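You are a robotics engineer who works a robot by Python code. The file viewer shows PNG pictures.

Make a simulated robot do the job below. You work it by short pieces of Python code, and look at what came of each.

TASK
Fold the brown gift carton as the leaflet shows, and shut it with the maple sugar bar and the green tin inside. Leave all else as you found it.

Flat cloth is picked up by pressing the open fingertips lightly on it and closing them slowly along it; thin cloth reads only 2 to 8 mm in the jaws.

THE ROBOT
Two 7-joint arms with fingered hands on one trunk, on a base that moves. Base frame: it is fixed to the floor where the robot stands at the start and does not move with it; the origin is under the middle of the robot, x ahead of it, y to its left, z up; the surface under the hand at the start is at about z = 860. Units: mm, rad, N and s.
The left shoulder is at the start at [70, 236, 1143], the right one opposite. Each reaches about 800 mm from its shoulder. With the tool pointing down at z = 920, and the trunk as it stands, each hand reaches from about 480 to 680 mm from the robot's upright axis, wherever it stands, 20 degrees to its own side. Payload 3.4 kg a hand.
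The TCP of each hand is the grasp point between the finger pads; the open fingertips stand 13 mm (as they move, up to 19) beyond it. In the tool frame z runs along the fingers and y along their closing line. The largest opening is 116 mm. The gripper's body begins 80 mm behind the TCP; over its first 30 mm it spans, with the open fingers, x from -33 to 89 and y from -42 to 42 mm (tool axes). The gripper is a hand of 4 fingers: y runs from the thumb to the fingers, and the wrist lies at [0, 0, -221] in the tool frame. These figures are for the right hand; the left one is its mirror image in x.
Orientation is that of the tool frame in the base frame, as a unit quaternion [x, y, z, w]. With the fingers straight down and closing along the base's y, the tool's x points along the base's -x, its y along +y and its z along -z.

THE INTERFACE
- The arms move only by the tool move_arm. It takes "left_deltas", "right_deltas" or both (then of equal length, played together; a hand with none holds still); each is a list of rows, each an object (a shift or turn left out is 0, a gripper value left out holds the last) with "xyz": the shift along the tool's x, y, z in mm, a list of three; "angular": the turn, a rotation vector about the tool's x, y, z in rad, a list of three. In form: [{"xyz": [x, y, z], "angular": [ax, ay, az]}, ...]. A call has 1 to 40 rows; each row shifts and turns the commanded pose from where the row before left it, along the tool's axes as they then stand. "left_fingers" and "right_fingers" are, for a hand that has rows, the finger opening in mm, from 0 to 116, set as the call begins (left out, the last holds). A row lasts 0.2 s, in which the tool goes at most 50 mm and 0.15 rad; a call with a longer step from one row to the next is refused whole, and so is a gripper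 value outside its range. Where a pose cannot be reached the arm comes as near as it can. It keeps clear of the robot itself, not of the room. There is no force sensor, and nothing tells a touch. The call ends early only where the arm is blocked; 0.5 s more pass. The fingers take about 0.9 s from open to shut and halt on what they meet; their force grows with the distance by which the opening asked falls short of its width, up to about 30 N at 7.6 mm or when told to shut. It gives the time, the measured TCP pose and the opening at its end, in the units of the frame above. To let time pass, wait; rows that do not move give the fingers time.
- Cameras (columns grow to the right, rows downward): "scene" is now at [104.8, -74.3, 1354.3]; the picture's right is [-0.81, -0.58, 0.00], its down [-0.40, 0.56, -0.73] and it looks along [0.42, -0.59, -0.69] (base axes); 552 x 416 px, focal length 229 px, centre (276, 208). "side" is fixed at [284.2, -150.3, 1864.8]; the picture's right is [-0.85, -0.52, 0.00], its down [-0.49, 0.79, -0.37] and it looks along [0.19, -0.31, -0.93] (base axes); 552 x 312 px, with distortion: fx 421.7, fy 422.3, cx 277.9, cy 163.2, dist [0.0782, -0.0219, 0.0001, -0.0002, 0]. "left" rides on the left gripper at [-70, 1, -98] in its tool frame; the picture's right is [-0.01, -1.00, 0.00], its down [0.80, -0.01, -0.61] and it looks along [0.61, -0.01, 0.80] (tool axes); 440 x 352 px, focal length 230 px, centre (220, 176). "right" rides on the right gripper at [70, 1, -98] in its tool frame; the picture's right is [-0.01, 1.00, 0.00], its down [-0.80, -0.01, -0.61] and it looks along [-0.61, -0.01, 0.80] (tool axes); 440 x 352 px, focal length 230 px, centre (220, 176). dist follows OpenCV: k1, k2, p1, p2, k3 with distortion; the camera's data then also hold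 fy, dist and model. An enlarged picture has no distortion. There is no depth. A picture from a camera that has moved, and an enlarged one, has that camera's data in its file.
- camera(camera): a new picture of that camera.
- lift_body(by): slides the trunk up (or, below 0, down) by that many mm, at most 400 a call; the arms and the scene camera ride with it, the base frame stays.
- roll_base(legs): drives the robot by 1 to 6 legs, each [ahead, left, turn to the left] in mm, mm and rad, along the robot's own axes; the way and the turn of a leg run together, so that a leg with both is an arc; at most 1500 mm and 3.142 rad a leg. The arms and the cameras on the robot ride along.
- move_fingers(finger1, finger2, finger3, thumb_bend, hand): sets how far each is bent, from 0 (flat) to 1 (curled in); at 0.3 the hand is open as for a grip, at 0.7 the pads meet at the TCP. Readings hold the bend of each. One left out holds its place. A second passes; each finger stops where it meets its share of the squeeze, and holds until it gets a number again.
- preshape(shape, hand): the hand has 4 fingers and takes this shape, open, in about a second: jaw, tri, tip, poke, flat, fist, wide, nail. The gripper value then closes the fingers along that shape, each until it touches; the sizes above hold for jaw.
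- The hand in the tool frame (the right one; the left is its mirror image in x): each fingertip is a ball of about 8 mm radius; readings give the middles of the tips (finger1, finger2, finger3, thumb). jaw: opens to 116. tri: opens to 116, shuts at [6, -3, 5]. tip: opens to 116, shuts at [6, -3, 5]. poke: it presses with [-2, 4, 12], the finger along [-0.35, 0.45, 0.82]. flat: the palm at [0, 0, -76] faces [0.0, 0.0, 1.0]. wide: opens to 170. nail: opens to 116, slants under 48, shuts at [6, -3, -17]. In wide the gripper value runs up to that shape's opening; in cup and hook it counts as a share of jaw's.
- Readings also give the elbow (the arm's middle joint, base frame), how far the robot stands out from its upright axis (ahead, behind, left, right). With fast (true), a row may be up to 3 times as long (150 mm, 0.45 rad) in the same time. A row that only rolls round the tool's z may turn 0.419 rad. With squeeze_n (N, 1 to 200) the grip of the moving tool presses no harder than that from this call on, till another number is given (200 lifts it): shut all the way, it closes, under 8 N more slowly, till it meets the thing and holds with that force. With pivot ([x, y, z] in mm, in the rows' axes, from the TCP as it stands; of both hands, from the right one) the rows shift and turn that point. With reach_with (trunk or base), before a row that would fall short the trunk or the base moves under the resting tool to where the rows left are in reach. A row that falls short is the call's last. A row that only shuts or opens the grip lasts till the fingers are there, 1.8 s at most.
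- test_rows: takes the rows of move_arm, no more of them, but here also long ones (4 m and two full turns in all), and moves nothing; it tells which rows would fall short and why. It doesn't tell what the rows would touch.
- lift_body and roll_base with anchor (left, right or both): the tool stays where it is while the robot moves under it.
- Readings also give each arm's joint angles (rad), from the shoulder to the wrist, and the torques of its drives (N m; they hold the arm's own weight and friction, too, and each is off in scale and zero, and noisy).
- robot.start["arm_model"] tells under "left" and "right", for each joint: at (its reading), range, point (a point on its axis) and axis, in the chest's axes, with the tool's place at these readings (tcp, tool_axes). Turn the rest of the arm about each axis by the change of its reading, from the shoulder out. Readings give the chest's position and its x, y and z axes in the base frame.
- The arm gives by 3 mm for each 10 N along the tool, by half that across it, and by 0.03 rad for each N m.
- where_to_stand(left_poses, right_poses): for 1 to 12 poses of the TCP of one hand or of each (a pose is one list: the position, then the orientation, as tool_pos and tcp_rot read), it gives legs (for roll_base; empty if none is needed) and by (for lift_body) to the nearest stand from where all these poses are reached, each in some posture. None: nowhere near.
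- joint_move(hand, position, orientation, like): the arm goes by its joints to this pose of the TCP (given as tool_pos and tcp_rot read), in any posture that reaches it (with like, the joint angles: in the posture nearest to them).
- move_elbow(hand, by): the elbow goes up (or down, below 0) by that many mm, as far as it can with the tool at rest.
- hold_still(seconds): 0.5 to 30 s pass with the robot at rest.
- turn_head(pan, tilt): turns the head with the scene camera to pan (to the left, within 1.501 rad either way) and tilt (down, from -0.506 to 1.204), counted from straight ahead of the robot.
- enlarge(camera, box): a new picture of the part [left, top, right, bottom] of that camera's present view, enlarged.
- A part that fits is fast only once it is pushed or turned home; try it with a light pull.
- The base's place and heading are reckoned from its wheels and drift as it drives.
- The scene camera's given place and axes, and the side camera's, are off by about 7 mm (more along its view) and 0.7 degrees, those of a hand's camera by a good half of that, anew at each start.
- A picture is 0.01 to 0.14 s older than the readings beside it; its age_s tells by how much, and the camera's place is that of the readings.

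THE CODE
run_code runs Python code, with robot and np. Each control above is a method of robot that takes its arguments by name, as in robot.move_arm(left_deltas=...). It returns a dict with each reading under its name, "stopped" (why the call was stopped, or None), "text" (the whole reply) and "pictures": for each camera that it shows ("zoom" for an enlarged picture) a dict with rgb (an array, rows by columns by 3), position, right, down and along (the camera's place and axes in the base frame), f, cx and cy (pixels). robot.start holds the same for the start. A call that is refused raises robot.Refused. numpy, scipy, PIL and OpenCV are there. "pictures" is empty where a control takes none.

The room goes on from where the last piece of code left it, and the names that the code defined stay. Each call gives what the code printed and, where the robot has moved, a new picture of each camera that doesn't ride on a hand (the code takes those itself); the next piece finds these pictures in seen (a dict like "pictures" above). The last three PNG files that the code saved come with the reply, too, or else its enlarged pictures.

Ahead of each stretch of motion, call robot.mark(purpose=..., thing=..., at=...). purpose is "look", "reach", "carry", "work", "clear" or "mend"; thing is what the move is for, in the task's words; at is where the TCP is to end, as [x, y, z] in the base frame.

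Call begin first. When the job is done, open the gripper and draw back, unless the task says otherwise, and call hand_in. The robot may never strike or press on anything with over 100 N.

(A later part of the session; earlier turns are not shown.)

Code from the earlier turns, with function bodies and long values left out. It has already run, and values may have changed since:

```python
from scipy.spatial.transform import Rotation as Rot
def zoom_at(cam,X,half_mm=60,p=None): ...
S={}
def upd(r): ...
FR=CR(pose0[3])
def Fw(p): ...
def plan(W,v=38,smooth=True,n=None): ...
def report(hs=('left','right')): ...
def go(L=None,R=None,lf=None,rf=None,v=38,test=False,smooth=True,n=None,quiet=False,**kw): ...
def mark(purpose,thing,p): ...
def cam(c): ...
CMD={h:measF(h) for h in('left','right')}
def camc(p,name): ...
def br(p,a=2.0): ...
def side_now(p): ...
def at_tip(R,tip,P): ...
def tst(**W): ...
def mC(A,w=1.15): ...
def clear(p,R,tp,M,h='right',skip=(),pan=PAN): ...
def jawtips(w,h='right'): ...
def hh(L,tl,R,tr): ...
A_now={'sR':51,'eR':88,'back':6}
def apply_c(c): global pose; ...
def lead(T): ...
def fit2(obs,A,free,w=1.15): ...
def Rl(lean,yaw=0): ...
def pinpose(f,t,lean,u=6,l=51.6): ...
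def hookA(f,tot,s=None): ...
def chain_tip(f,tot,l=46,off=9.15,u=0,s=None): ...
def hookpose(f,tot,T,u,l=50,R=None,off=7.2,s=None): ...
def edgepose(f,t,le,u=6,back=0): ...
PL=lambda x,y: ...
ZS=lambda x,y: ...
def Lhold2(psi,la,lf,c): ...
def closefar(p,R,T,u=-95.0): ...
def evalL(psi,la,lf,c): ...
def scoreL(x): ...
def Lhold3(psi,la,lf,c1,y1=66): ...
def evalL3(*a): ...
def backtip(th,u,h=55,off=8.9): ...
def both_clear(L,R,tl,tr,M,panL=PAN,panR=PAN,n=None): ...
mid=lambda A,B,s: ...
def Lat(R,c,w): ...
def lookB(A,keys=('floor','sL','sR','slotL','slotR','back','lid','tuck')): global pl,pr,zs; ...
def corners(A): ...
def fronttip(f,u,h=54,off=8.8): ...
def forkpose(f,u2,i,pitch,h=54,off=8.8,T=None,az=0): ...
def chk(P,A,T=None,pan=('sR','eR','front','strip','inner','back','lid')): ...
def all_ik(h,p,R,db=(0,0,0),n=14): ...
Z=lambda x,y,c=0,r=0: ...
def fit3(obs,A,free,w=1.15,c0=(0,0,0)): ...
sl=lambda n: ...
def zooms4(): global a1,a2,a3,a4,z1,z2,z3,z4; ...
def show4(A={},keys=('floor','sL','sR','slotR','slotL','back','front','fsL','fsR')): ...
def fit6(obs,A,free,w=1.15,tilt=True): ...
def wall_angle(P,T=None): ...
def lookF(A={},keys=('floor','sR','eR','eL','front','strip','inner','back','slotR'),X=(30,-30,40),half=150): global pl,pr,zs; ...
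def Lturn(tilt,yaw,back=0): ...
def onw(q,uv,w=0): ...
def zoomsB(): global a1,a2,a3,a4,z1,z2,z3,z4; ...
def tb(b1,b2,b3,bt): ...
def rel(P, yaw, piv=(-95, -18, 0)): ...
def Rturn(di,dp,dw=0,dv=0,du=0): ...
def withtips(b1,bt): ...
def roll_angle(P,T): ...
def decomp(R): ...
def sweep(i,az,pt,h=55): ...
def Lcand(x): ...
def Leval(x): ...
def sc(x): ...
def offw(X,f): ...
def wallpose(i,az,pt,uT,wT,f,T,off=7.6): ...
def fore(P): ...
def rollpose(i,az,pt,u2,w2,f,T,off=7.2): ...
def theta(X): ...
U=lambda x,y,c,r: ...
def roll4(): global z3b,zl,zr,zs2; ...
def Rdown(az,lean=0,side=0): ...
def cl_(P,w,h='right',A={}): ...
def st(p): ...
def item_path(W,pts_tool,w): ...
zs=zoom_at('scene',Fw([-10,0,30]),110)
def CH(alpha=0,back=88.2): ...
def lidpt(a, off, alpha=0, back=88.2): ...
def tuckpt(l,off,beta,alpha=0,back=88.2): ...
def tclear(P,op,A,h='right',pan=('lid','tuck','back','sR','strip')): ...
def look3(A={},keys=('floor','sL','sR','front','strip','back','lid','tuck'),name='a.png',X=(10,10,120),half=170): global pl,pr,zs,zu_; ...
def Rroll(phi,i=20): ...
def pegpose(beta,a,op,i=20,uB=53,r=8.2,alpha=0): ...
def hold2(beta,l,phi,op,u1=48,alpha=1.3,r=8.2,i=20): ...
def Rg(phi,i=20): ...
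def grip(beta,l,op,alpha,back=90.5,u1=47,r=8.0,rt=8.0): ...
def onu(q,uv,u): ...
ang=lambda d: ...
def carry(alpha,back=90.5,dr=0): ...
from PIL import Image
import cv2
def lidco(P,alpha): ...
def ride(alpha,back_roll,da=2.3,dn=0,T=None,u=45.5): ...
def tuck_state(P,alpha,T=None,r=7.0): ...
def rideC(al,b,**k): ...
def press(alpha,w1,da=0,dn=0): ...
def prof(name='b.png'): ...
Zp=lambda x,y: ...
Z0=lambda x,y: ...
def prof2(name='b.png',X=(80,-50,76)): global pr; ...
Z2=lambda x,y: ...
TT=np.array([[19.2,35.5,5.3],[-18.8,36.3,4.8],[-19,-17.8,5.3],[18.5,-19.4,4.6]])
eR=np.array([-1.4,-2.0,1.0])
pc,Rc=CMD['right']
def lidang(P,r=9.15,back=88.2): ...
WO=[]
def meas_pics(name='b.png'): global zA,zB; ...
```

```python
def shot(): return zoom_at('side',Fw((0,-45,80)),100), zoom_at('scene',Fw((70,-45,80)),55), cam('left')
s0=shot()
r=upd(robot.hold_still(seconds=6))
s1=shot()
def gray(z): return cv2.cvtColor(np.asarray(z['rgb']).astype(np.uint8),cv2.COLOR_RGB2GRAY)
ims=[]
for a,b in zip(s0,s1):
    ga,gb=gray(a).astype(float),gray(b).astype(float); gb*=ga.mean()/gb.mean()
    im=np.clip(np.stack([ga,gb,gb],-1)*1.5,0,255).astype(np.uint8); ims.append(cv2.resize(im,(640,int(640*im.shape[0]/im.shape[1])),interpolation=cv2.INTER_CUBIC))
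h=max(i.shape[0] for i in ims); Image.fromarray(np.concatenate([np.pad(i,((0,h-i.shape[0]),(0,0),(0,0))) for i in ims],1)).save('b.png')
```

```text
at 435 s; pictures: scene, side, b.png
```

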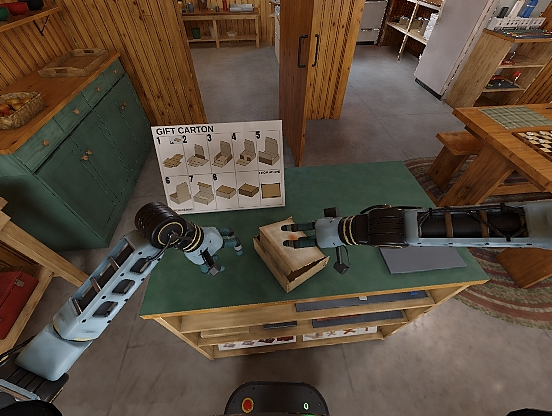

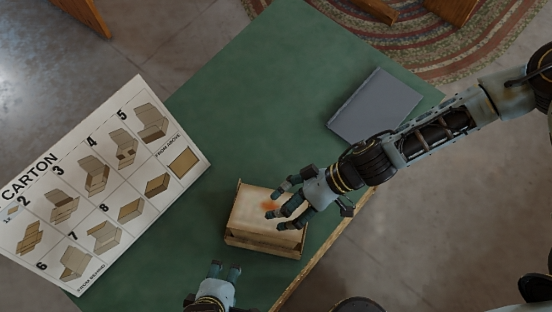

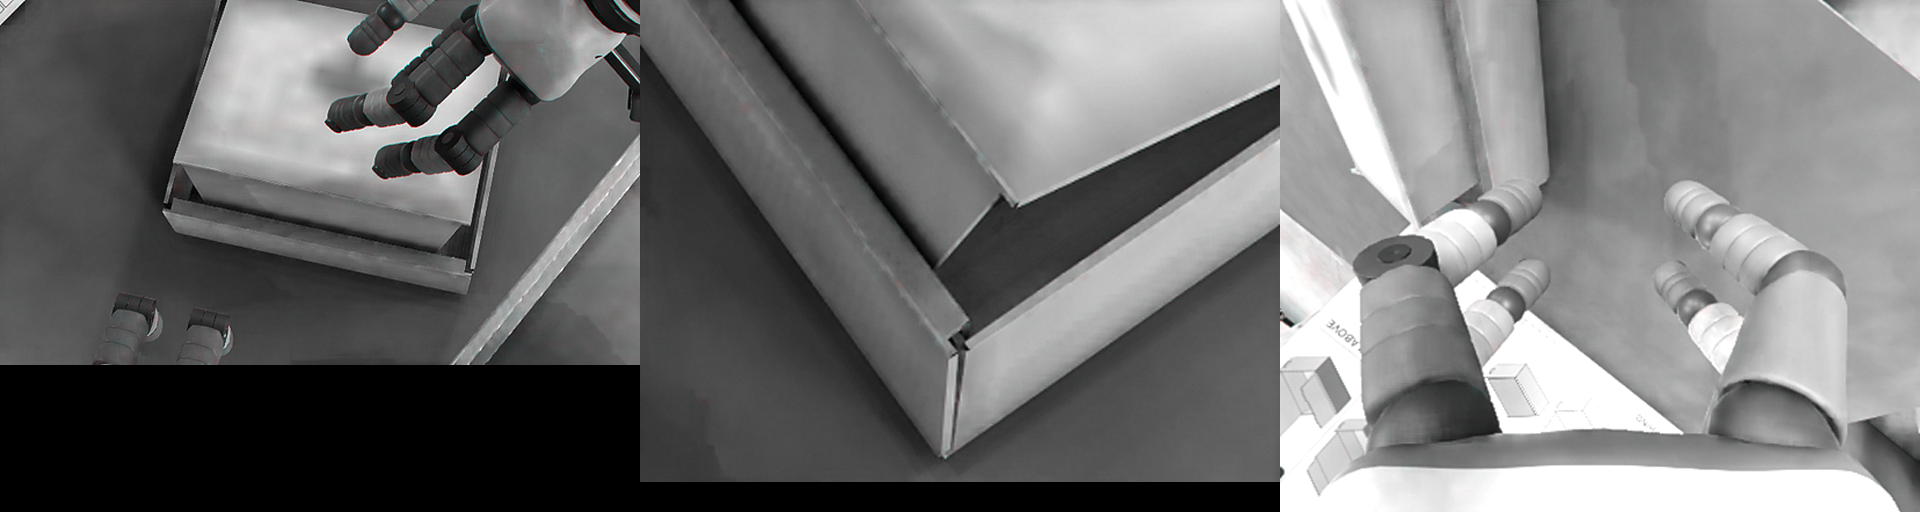

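```python
report(); TL=np.array(S['left_fingertips'],float); print(TL)
eL=np.array([-1.8,-2.0,1.0]); RL=CMD['left'][1]
tipL=(TL[0]+TL[1])/2
def Lat2(u,v,w): 
    p,R=at_tip(RL,tipL,(u,v,w)); return p-eL,R
def onT(l,be,al,ov=0): return tuckpt(l,9.15-ov,be,al,88.2)+np.array([-1.5,0])
pts=[(-88,97),tuple(onT(22,99,73.3,0)),tuple(onT(22,99,73.3,2.5)),tuple(onT(22,99,67,2.8)),tuple(onT(22,99,60,2.8)),(-80,121),(-125,122)]
print(np.round(pts,1))
WL=[Lat2(-30,*p) for p in pts]
print(tst(L=WL))
TRr=np.array(S['right_fingertips'],float)
for P,al,be in zip(WL,(73.3,73.3,73.3,67,60,53,53),(99,99,99,99,99,90,68)):
    Pm=(P[0]+eL,P[1]); M=mC({**A_now,'lid':al,'tuck':be}); print(Pm[0].round(0),clear(*Pm,TL,M,'left',pan=['lid','tuck','strip','front']),hh(Pm,TL,CMD['right'],TRr))
```

```text
left pos [ -52.1 -167.6  115.9] err [-2.1 -2.6  0.9] rot [-0.12  0.16 -0.35] w 45.1 bend [0.55, 0.55, 0.55, 0.54] elbow [  50. -533.  226.]
   tips [[-33.4, -138.4, 124.3], [-71.5, -138.1, 123.8], [-71.2, -193.6, 99.4], [-32.6, -193.4, 99.7]]
   q [0.159, 0.571, -0.407, 2.115, -2.384, 1.532, 2.868] tau [4.92, 1.98, 5.53, 2.99, 0.36, -0.37, 0.04]
right pos [ 27.7   1.7 164.6] err [-0.9 -1.6 -0.2] rot [ 0.24 -0.11  0.15] w 40.4 bend [0.5, 0.5, 0.63, 0.63] elbow [419. 196. 459.]
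   tips [[37.2, -39.1, 168.1], [11.3, -25.2, 191.4], [10.4, 22.0, 164.2], [37.0, 10.2, 141.5]]
   q [1.679, 0.888, -2.208, 2.053, 0.805, -0.171, -0.276] tau [9.28, -0.01, 5.49, 0.37, -0.08, 0.54, -0.04]
[[-18.5  30.1   4.7]
 [ 19.6  29.9   5.2]
 [ 18.9 -30.7   4. ]
 [-19.7 -30.1   3.9]]
[[ -88.    97. ]
 [ -62.9   84.3]
 [ -60.5   83.9]
 [ -57.4   97.7]
 [ -52.5  112.6]
 [ -80.   121. ]
 [-125.   122. ]]
every row is in reach
[ -29. -117.   89.] {'lid': (29.8, '1d0.1'), 'tuck': (28.3, '2d0.0'), 'strip': (27.8, '2d0.0'), 'front': (27.8, '2d0.0')} (56.8, '1d1.0', '1d0.0')
[-29. -92.  76.] {'lid': (4.0, '1d0.4'), 'tuck': (1.4, '2d0.0'), 'strip': (7.6, '2d0.0'), 'front': (9.8, '2d0.0')} (48.5, '1p0.2', '1d0.0')
[-29. -90.  76.] {'lid': (1.6, '1d0.4'), 'tuck': (-1.1, '2d0.0'), 'strip': (7.1, '2d0.0'), 'front': (10.2, '2d0.0')} (47.6, '1p0.2', '1d0.0')
[-29. -87.  89.] {'lid': (3.5, '1d0.4'), 'tuck': (-1.4, '2d0.0'), 'strip': (21.1, '2d0.0'), 'front': (24.3, '2d0.0')} (40.3, '1p0.2', '1d0.0')
[-29. -82. 104.] {'lid': (5.9, '1d0.4'), 'tuck': (-1.5, '2d0.0'), 'strip': (36.2, 'Td0.0'), 'front': (36.2, 'Td0.0')} (32.0, '1d1.0', '2d0.0')
[ -29. -109.  113.] {'lid': (41.9, '1d0.6'), 'tuck': (17.7, '2d0.0'), 'strip': (47.1, '2d0.0'), 'front': (47.1, '2d0.0')} (46.7, '1d1.0', '1d0.0')
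[ -29. -154.  114.] {'lid': (86.8, '1d0.6'), 'tuck': (41.0, '2d0.0'), 'strip': (70.8, '2d0.0'), 'front': (70.8, '2d0.0')} (81.9, '1d1.0', '1d0.0')
at 435 s; pictures: scene, side
```

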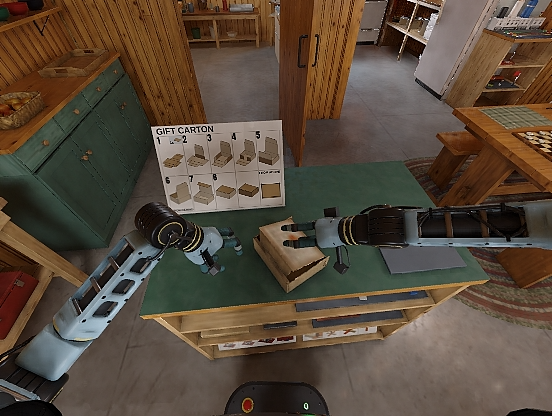

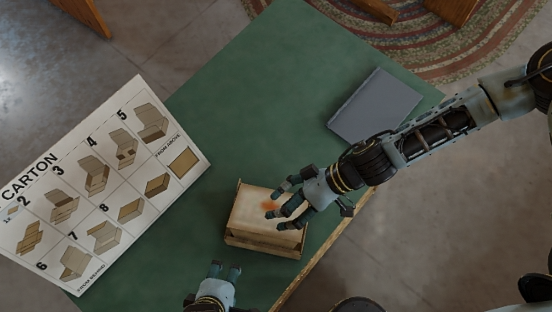

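```python
mark('mend','brown gift carton',WL[2][0])
r=go(L=WL[:3],v=22)
look3({'back':88.2,'lid':73,'tuck':102},X=(0,-20,80),half=140)
```

```text
t 436.4 7 rows
left pos [-30.7 -88.7  75.7] err [-3.1 -1.   1.1] rot [-0.12  0.16 -0.35] w 44.7 bend [0.55, 0.55, 0.55, 0.54] elbow [  57. -469.  208.]
   tips [[-12.0, -59.6, 84.1], [-50.1, -59.3, 83.6], [-49.8, -114.8, 59.2], [-11.2, -114.5, 59.5]]
   q [0.283, 0.36, -0.604, 1.873, -2.564, 1.456, 2.901] tau [6.35, -0.54, 4.67, 3.14, 0.21, -0.65, -0.07]
at 436 s; pictures: scene, side, a.png
```

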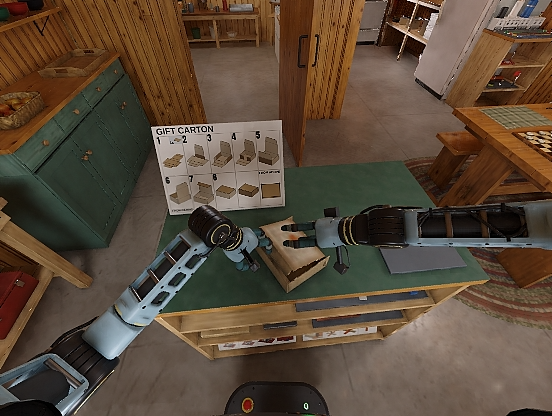

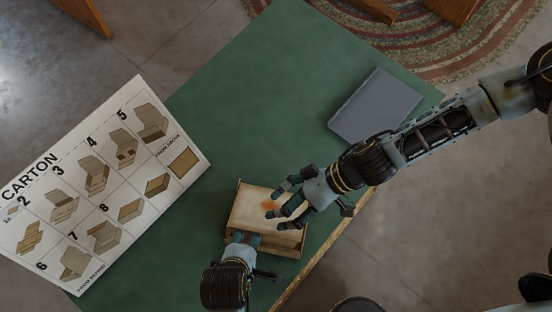

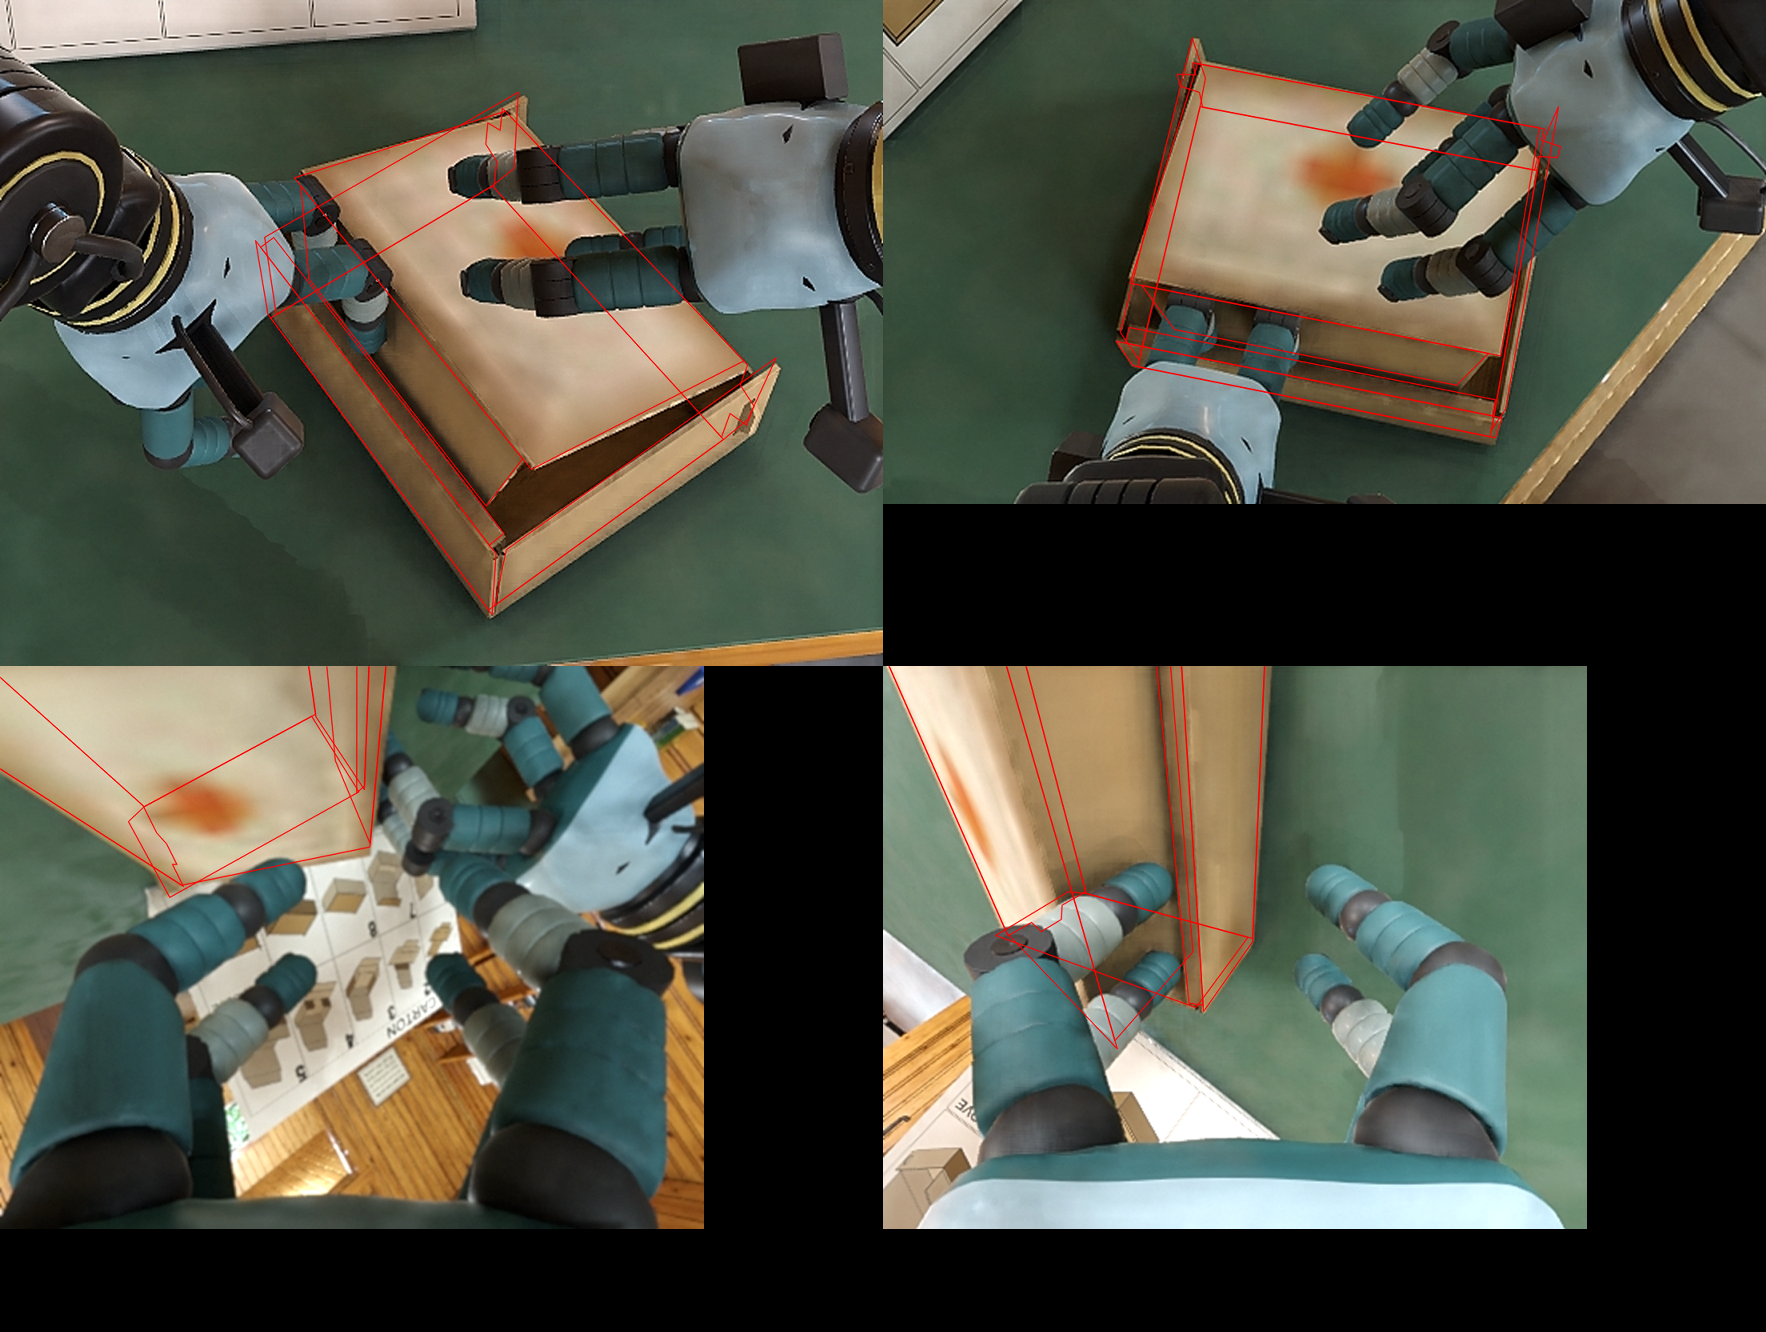

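```python
mark('mend','brown gift carton',WL[4][0])
r=go(L=WL[3:5],n=6)
look3({'back':88.2,'lid':60,'tuck':103},X=(0,-20,80),half=140)
```

```text
t 438.0 6 rows
left pos [-30.1 -79.3 103.6] err [-2.4  0.4  0.2] rot [-0.12  0.13 -0.24] w 44.7 bend [0.55, 0.55, 0.55, 0.54] elbow [  49. -457.  216.]
   tips [[-11.1, -49.7, 111.1], [-49.5, -49.9, 111.5], [-49.1, -105.4, 87.1], [-10.5, -105.1, 87.4]]
   q [0.335, 0.335, -0.599, 1.902, -2.552, 1.534, 2.929] tau [6.76, -1.08, 4.89, 3.27, 0.34, -0.5, -0.01]
at 438 s; pictures: scene, side, a.png
```

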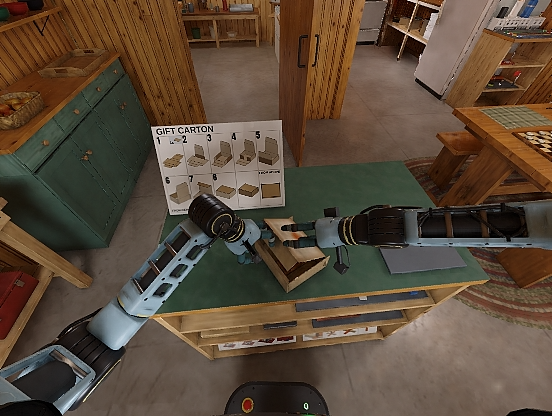

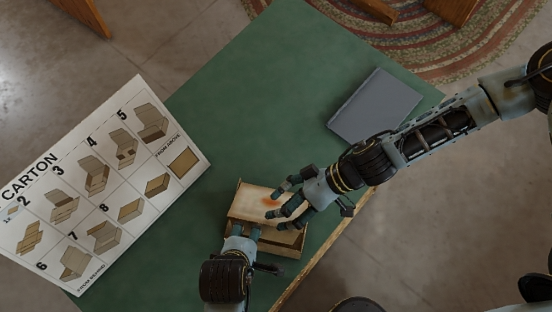

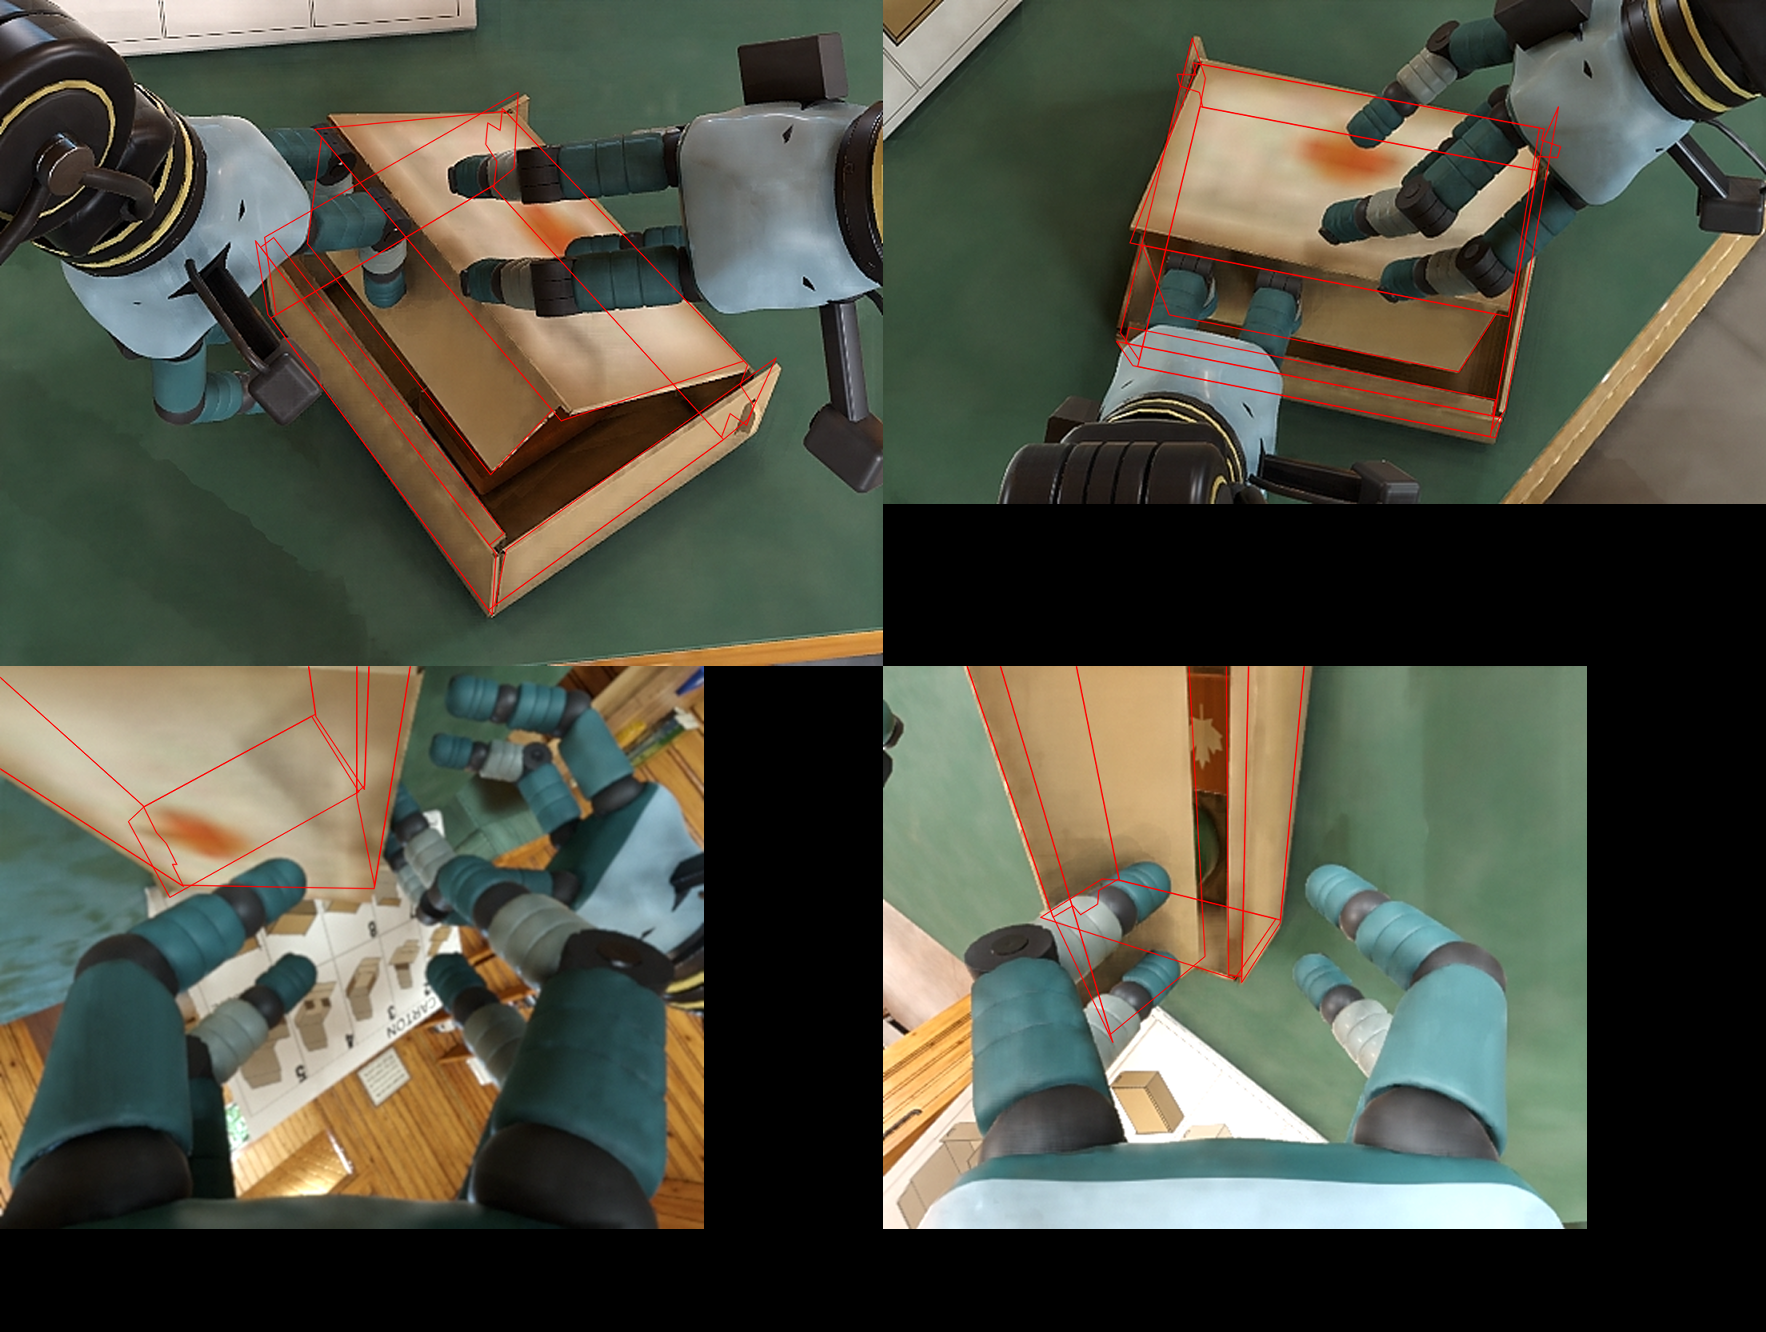

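```python
mark('mend','brown gift carton',WL[6][0])
r=go(L=WL[5:7],n=8)
look3({'back':88.2,'lid':53,'tuck':68},X=(0,-20,80),half=150)
```

```text
t 440.0 8 rows
left pos [ -29.  -151.   112.7] err [-1.3  1.3 -0.1] rot [-0.12  0.13 -0.24] w 44.7 bend [0.55, 0.55, 0.55, 0.54] elbow [  61. -523.  218.]
   tips [[-10.0, -121.4, 120.2], [-48.4, -121.6, 120.6], [-48.0, -177.1, 96.2], [-9.4, -176.7, 96.5]]
   q [0.154, 0.52, -0.459, 2.138, -2.456, 1.548, 2.911] tau [4.92, 1.5, 5.82, 3.58, 0.3, -0.31, 0.0]
at 440 s; pictures: scene, side, a.png
```

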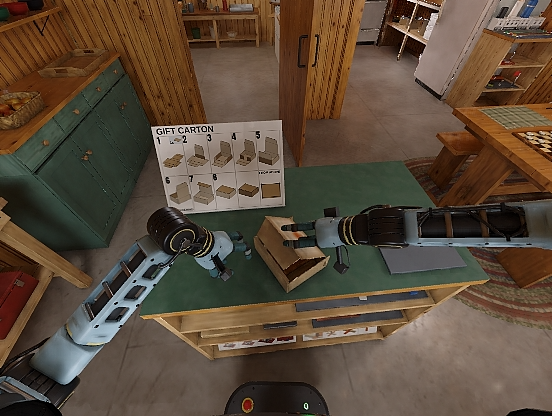

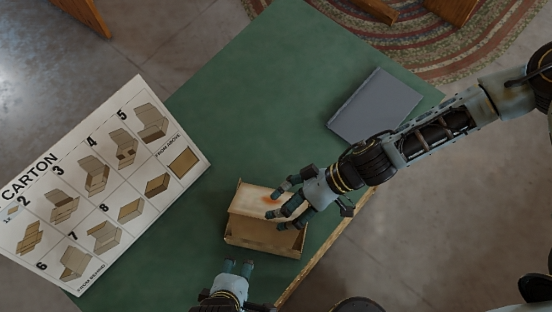

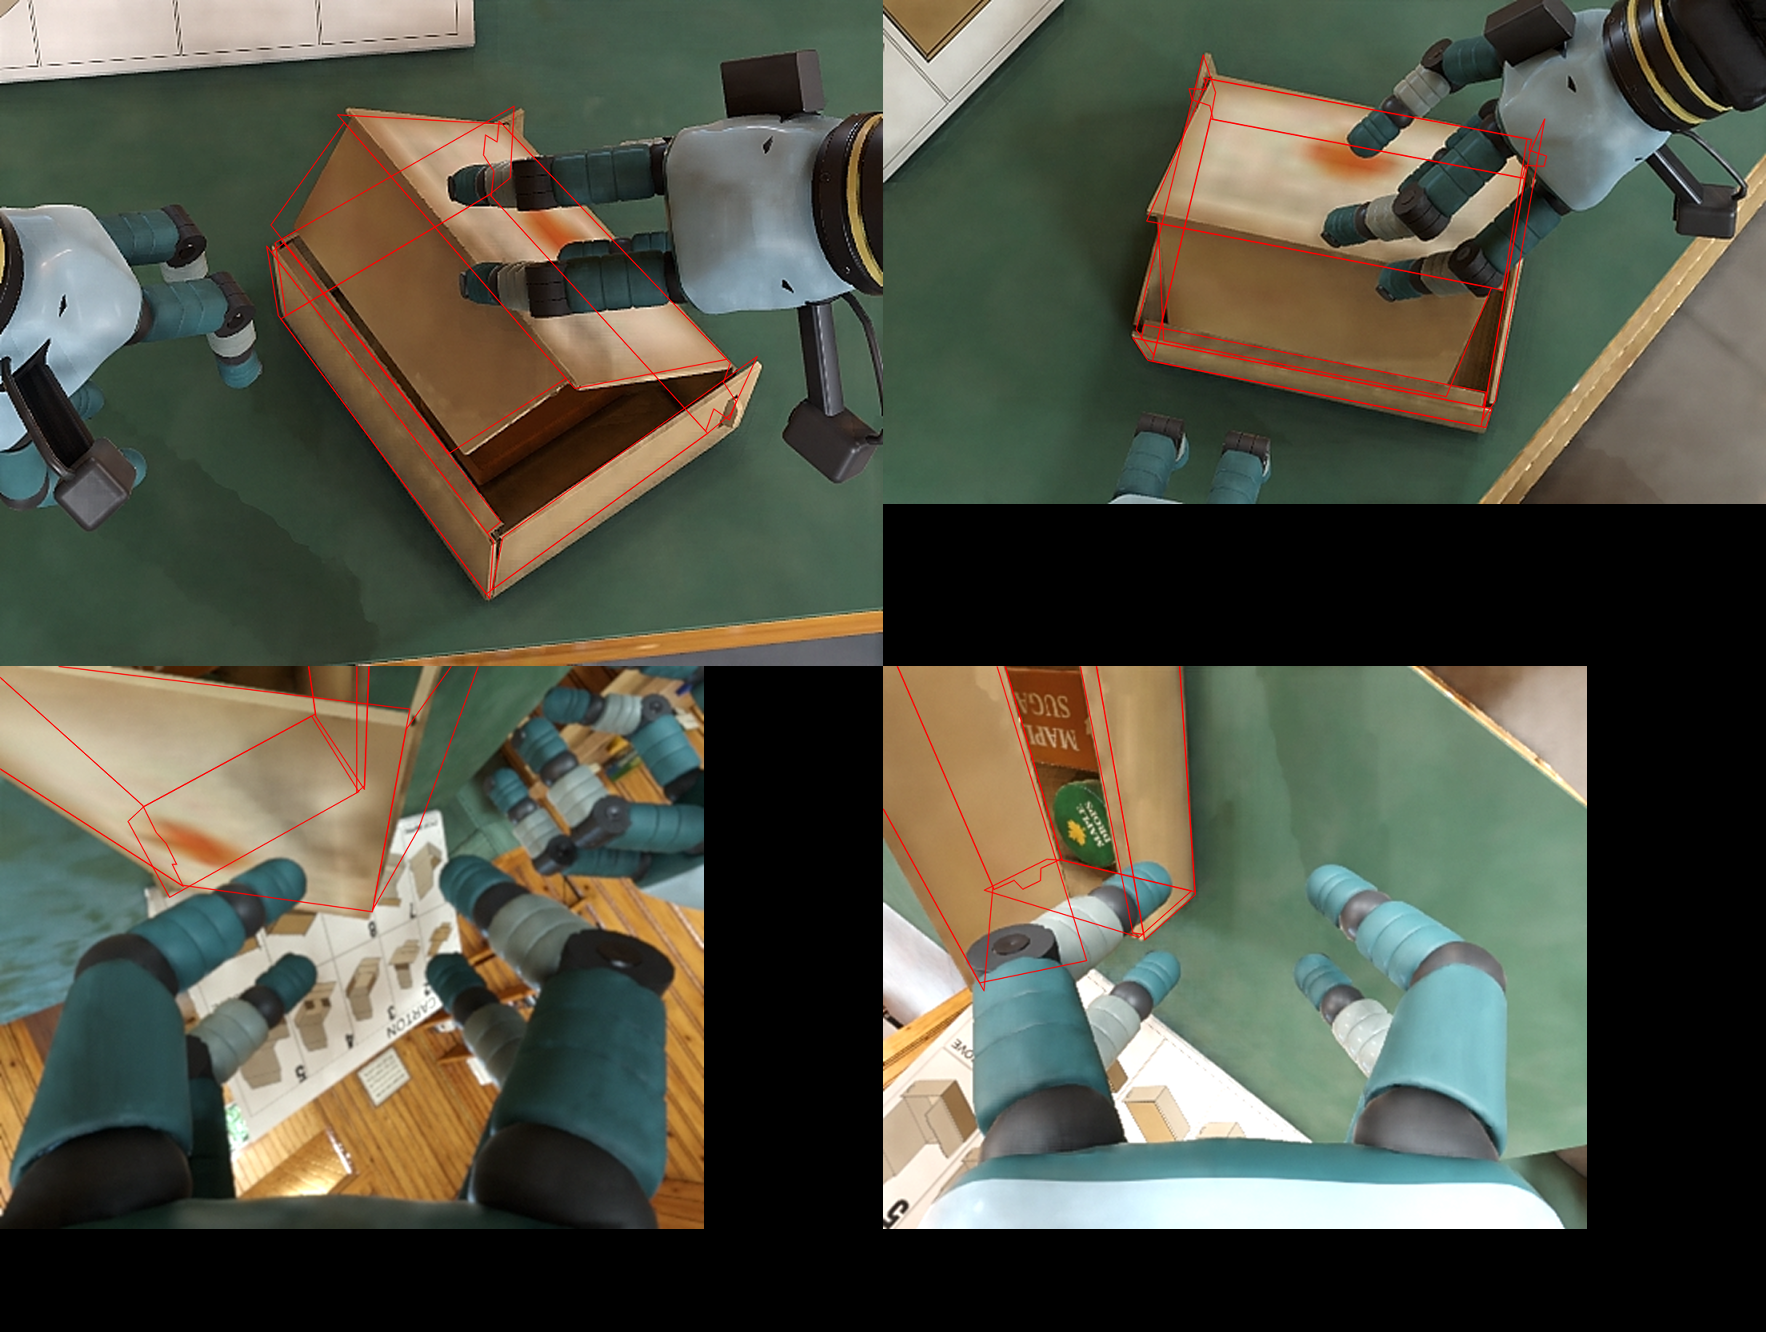

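```python
def beta_on_roll(al,back=88.2):
    H,C,t=CH(al,back); best=77
    for E in (np.array([-69.3,66.3]),np.array([-60.3,68.0])):
        d=E-C; L=np.linalg.norm(d); ang=np.degrees(np.arctan2(d[1],d[0]))%360-np.degrees(np.arcsin(min(1,1.15/L)))
        if L<54: best=min(best,ang-np.degrees(t))
    return best
TS=np.array(jawtips(0),float)
def lidpress(al,R,rad=82,u=28,back=88.2,T=None,gap=0):
    T=TS if T is None else T
    H,C,t=CH(al,back); e=np.array([np.cos(t),np.sin(t)]); n=np.array([np.sin(t),-np.cos(t)])
    m=(T[0]+T[3])/2; off=min((R@(T[i]-m))[1:]@n for i in range(4))
    P=np.r_[u,H+rad*e+(9.15+gap-off)*n]; return P-R@m,R
RP=Rg(168,50)
for al in (52,60,70,75,80,86,88,90,92,94,96,100,104,107):
    P=lidpress(al,RP); be=beta_on_roll(al); M=mC({**A_now,'lid':al,'tuck':be})
    print(al,round(be,1),P[0].round(1),clear(*P,TS,M,'right',pan=['tuck','sR','back','strip']),'lid(no tips)',clear(*P,TS,M,'right',skip=('1d0.0','Td0.0','1d0.1','Td0.1'),pan=['lid']),'tip',tuckpt(54,0,be,al).round(0))
```

```text
52 77 [ 16.7  17.4 143.2] {'tuck': (8.9, '1d0.9'), 'sR': (76.7, 'Td0.3'), 'back': (67.1, 'Td0.3'), 'strip': (82.1, '1d0.0')} lid(no tips) {'lid': (2.9, '1d0.3')} tip [-69. 112.]
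60 77 [ 16.7   8.7 134.1] {'tuck': (12.8, '1d0.7'), 'sR': (69.8, 'Td0.4'), 'back': (63.8, 'Td0.6'), 'strip': (69.6, '1d0.0')} lid(no tips) {'lid': (4.4, '1d0.3')} tip [-75.  92.]
70 77 [ 16.7  -0.1 121. ] {'tuck': (17.2, '1d0.6'), 'sR': (59.9, 'Td0.7'), 'back': (57.1, 'Td0.9'), 'strip': (54.4, '1d0.0')} lid(no tips) {'lid': (6.1, '1d0.3')} tip [-77.  67.]
75 75.9 [ 16.7  -3.5 113.9] {'tuck': (19.1, '1d0.6'), 'sR': (54.5, 'Td0.9'), 'back': (52.8, 'Td1.0'), 'strip': (47.4, '1d0.0')} lid(no tips) {'lid': (6.9, '1d0.3')} tip [-78.  55.]
80 64.9 [ 16.7  -6.2 106.6] {'tuck': (20.8, '1d0.4'), 'sR': (48.9, 'Td1.0'), 'back': (48.5, 'Td1.0'), 'strip': (41.0, '1d0.1')} lid(no tips) {'lid': (7.5, 'Td0.3')} tip [-85.  47.]
86 39.8 [16.7 -8.4 99.1] {'tuck': (23.8, '1d0.4'), 'sR': (43.4, 'Td1.0'), 'back': (44.5, 'Td1.0'), 'strip': (34.9, '1d0.3')} lid(no tips) {'lid': (6.7, 'Td0.3')} tip [-99.  47.]
88 25.8 [16.7 -9.  96.5] {'tuck': (24.6, '1d0.3'), 'sR': (41.7, 'Td1.0'), 'back': (43.2, 'Td1.0'), 'strip': (32.9, '1d0.3')} lid(no tips) {'lid': (6.4, 'Td0.3')} tip [-105.   53.]
90 0.3 [16.7 -9.5 93.9] {'tuck': (25.3, '1d0.3'), 'sR': (39.8, 'Tp0.2'), 'back': (41.9, 'Td1.0'), 'strip': (31.1, '1d0.3')} lid(no tips) {'lid': (6.0, 'Td0.3')} tip [-109.   70.]
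92 -44.0 [16.7 -9.9 91.4] {'tuck': (26.1, '1d0.3'), 'sR': (37.9, 'Tp0.2'), 'back': (40.7, 'Td1.0'), 'strip': (29.3, '1d0.4')} lid(no tips) {'lid': (5.7, 'Td0.3')} tip [-94. 102.]
94 -65.1 [ 16.7 -10.2  88.8] {'tuck': (21.9, '1d1.0'), 'sR': (36.0, 'Tp0.2'), 'back': (39.5, 'Td1.0'), 'strip': (27.5, '1d0.4')} lid(no tips) {'lid': (5.4, 'Td0.3')} tip [-80. 108.]
96 -74.8 [ 16.7 -10.5  86.2] {'tuck': (16.9, '1d1.0'), 'sR': (34.2, 'Tp0.2'), 'back': (38.3, 'Td1.0'), 'strip': (25.8, '1d0.4')} lid(no tips) {'lid': (5.0, 'Td0.3')} tip [-73. 107.]
100 -84.0 [ 16.7 -10.7  80.9] {'tuck': (12.6, '1d1.0'), 'sR': (30.8, 'Tp0.2'), 'back': (36.1, 'Td1.0'), 'strip': (22.5, '1d0.6')} lid(no tips) {'lid': (4.3, 'Td0.3')} tip [-67. 100.]
104 -89.2 [ 16.7 -10.6  75.6] {'tuck': (11.0, '1d1.0'), 'sR': (27.6, 'Tp0.3'), 'back': (34.0, 'Td1.0'), 'strip': (19.6, '1d0.7')} lid(no tips) {'lid': (3.6, 'Td0.3')} tip [-65.  92.]
107 -92.1 [ 16.7 -10.3  71.7] {'tuck': (10.4, '1d1.0'), 'sR': (24.9, 'Tp0.3'), 'back': (32.6, 'Td1.0'), 'strip': (17.6, '1d0.7')} lid(no tips) {'lid': (3.1, 'Td0.3')} tip [-63.  85.]
at 440 s; pictures: none, as the robot has not moved
```

```python
def pics2(name='b.png'):
    global zs,zu_
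    zs=zoom_at('scene',Fw((0,-30,85)),125); zu_=zoom_at('side',Fw((0,-30,85)),105)
    ims=[cv2.resize(np.asarray(br(z,1.4)).astype(np.uint8),None,fx=2.5,fy=2.5,interpolation=cv2.INTER_CUBIC) for z in (zs,zu_)]
    im=np.zeros((1040+790,1380,3),np.uint8); im[:1040]=ims[0]; im[1040:1040+ims[1].shape[0]]=ims[1]
    Image.fromarray(im).save(name)
ZS_=lambda x,y:np.array([(x+.5)/2.5-.5,(y+.5)/2.5-.5]); ZU_=lambda x,y:ZS_(x,y-1040)
pics2()
M=mC({**A_now,'lid':52,'tuck':77}); print({k:np.round(M[k],0).tolist() for k in('front','lid','tuck','sR','sL')})
```

```text
{'front': [[-89.0, -67.0, 1.0], [-89.0, -68.0, 66.0], [89.0, -68.0, 66.0], [89.0, -67.0, 1.0]], 'lid': [[-83.0, 69.0, 65.0], [-83.0, -26.0, 144.0], [83.0, -26.0, 144.0], [83.0, 69.0, 65.0]], 'tuck': [[-77.0, -26.0, 144.0], [-66.0, -70.0, 112.0], [66.0, -70.0, 112.0], [77.0, -26.0, 144.0]], 'sR': [[86.0, -64.0, 1.0], [90.0, -64.0, 66.0], [90.0, 81.0, 66.0], [86.0, 81.0, 5.0], [86.0, 67.0, 1.0]], 'sL': [[-86.0, -64.0, 1.0], [-88.0, -64.0, 66.0], [-88.0, 81.0, 66.0], [-86.0, 81.0, 5.0], [-86.0, 67.0, 1.0]]}
at 440 s; pictures: b.png
```

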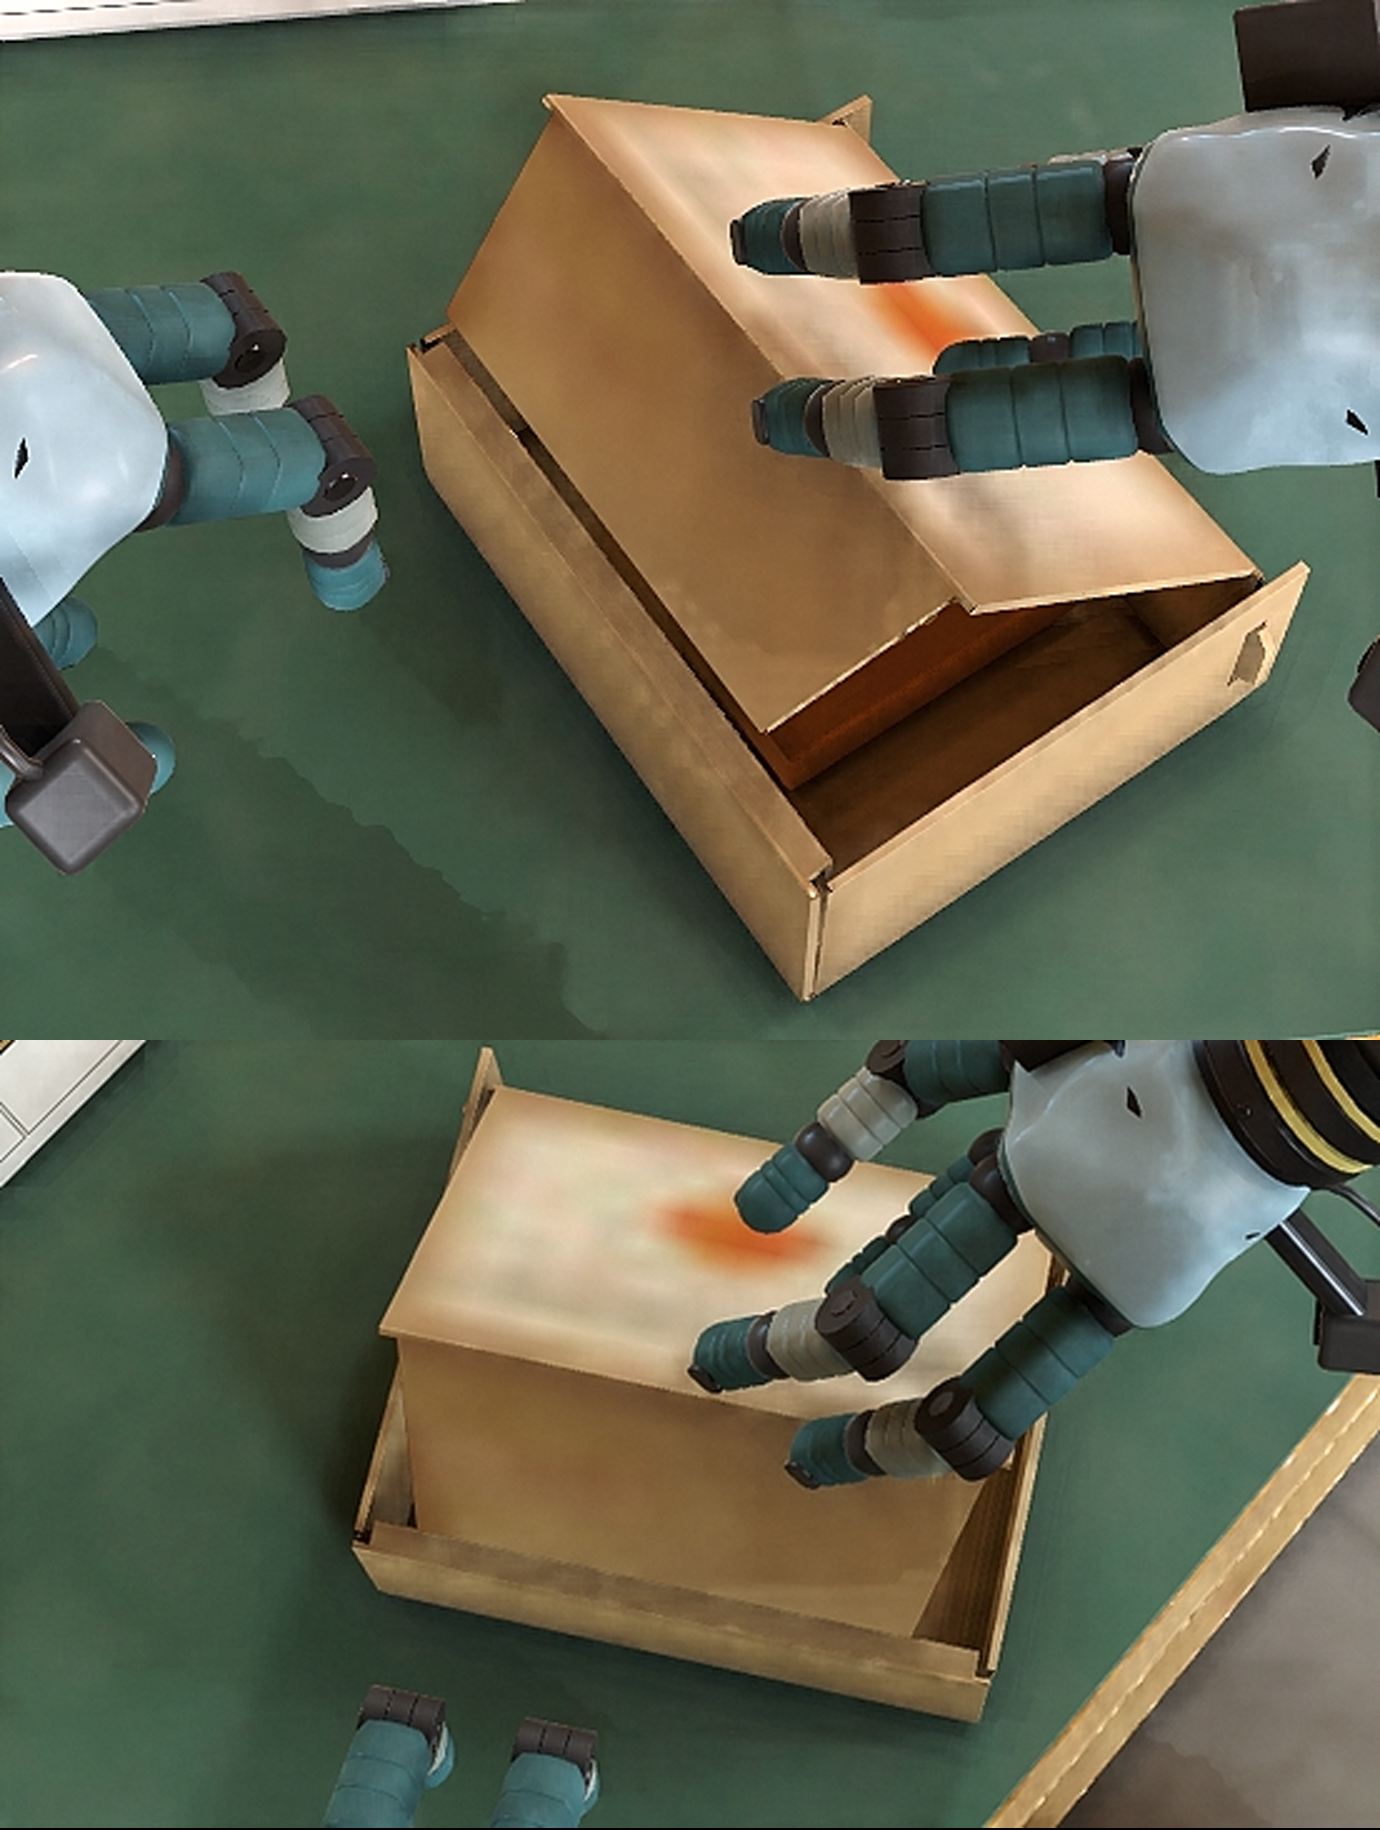

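```python
qs=camc(zs,'scene'); qu=side_now(zu_)
obs=[(qs,('lid',1),ZS_(547,99)),(qs,('lid',2),ZS_(972,610)),(qs,('lid',3),ZS_(1258,573)),(qs,('tuck',1),ZS_(447,316)),(qs,('tuck',2),ZS_(767,731)),
(qs,('front',1),ZS_(411,348)),(qs,('front',2),ZS_(813,892)),(qs,('front',3),ZS_(807,997)),(qs,('sR',2),ZS_(1305,566)),(qs,('sL',2),ZS_(866,98)),
(qu,('lid',1),ZU_(381,1331)),(qu,('lid',0),ZU_(497,1090)),(qu,('front',1),ZU_(354,1545)),(qu,('front',2),ZU_(991,1680)),(qu,('sL',2),ZU_(486,1047)),(qu,('tuck',1),ZU_(417,1527)),(qu,('tuck',2),ZU_(915,1633))]
x,MM_=fit6(obs,{**A_now,'lid':52,'tuck':77},['lid','tuck','back'],tilt=False)
```

```text
{'lid': 52.6, 'tuck': 82.2, 'back': 87.9} [1.2 0.8 1.  0.  0.  0. ] res [-1.2  0.1 -0.3 -0.1 -1.7 -1.9 -0.3 -1.3 -0.6 -0.3 -1.4 -0.9  0.   0.6 -0.2  0.8  0.5 -1.1 -0.  -1.3  1.   0.5  0.5 -0.8  0.7  0.1  0.3  0.7  1.2 -0.4  1.5
 -0.3  0.4 -0.2]
at 440 s; pictures: none, as the robot has not moved
```

```python
before={h:(Fw(CMD[h][0]),FR@CMD[h][1]) for h in CMD}
apply_c((0.8,0.5,0.9))
for h in CMD: print(h,(Fw(CMD[h][0])-before[h][0]).round(2),np.abs(FR@CMD[h][1]-before[h][1]).max().round(5))
eR=np.array([-1.0,-1.6,0.3])
RP=Rg(168,50)
def LP(al,**k):
    p,R=lidpress(al,RP,**k); return p-eR,R
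WS=[LP(52.5,gap=6),LP(55),LP(62),LP(70),LP(78),LP(85)]
print(tst(R=WS+[LP(90)]))
Tm_=np.array(S['right_fingertips'],float)
o=plan({'right':WS},n=12)['right'][0]
for p,R in o:
    print(p.round(0), 'tips w',(p+eR+TS@R.T)[[0,3]].round(0).tolist(), clear(p+eR,R,TS,mC({**A_now,'lid':52.5,'tuck':82}),'right',pan=['lid']), clear(p+eR,R,Tm_,mC({**A_now,'lid':52.5,'tuck':82}),'right',pan=['lid']))
```

```text
left [0. 0. 0.] 0.0
right [0. 0. 0.] 0.0
every row is in reach
[ 27.   6. 165.] tips w [[36.0, -11.0, 154.0], [36.0, 3.0, 146.0]] {'lid': (9.5, '1d0.0')} {'lid': (15.3, 'Td0.0')}
[ 25.  11. 164.] tips w [[34.0, -5.0, 153.0], [34.0, 9.0, 146.0]] {'lid': (12.1, '1d0.0')} {'lid': (14.0, '1d0.0')}
[ 23.  16. 163.] tips w [[32.0, 0.0, 151.0], [32.0, 15.0, 145.0]] {'lid': (14.3, '1d0.0')} {'lid': (10.3, '1d0.0')}
[ 21.  19. 161.] tips w [[30.0, 4.0, 149.0], [30.0, 19.0, 143.0]] {'lid': (14.6, '1d0.0')} {'lid': (6.7, '1d0.0')}
[ 19.  21. 158.] tips w [[29.0, 7.0, 145.0], [29.0, 22.0, 140.0]] {'lid': (13.4, '1d0.0')} {'lid': (2.9, '1d0.0')}
[ 18.  22. 154.] tips w [[28.0, 8.0, 140.0], [28.0, 24.0, 136.0]] {'lid': (10.9, '1d0.0')} {'lid': (-1.1, '1d0.0')}
[ 18.  22. 149.] tips w [[28.0, 9.0, 135.0], [28.0, 25.0, 132.0]] {'lid': (7.4, '1d0.0')} {'lid': (-5.9, '1d0.0')}
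[ 18.  16. 140.] tips w [[28.0, 3.0, 126.0], [28.0, 19.0, 123.0]] {'lid': (-3.8, '1d0.0')} {'lid': (-7.3, '1d0.3')}
[ 18.   6. 128.] tips w [[28.0, -7.0, 114.0], [28.0, 9.0, 111.0]] {'lid': (-9.9, '1d0.9')} {'lid': (-6.5, '2d0.0')}
[ 18.  -2. 115.] tips w [[28.0, -14.0, 101.0], [28.0, 1.0, 97.0]] {'lid': (-9.4, '2d0.3')} {'lid': (-8.2, 'Td0.3')}
[ 18.  -5. 105.] tips w [[28.0, -18.0, 91.0], [28.0, -2.0, 88.0]] {'lid': (-9.1, 'Td0.7')} {'lid': (-9.4, 'Td0.6')}
[ 18.  -7. 100.] tips w [[28.0, -19.0, 86.0], [28.0, -4.0, 83.0]] {'lid': (-9.9, 'Td0.9')} {'lid': (-9.6, 'Td0.7')}
at 440 s; pictures: scene, side
```

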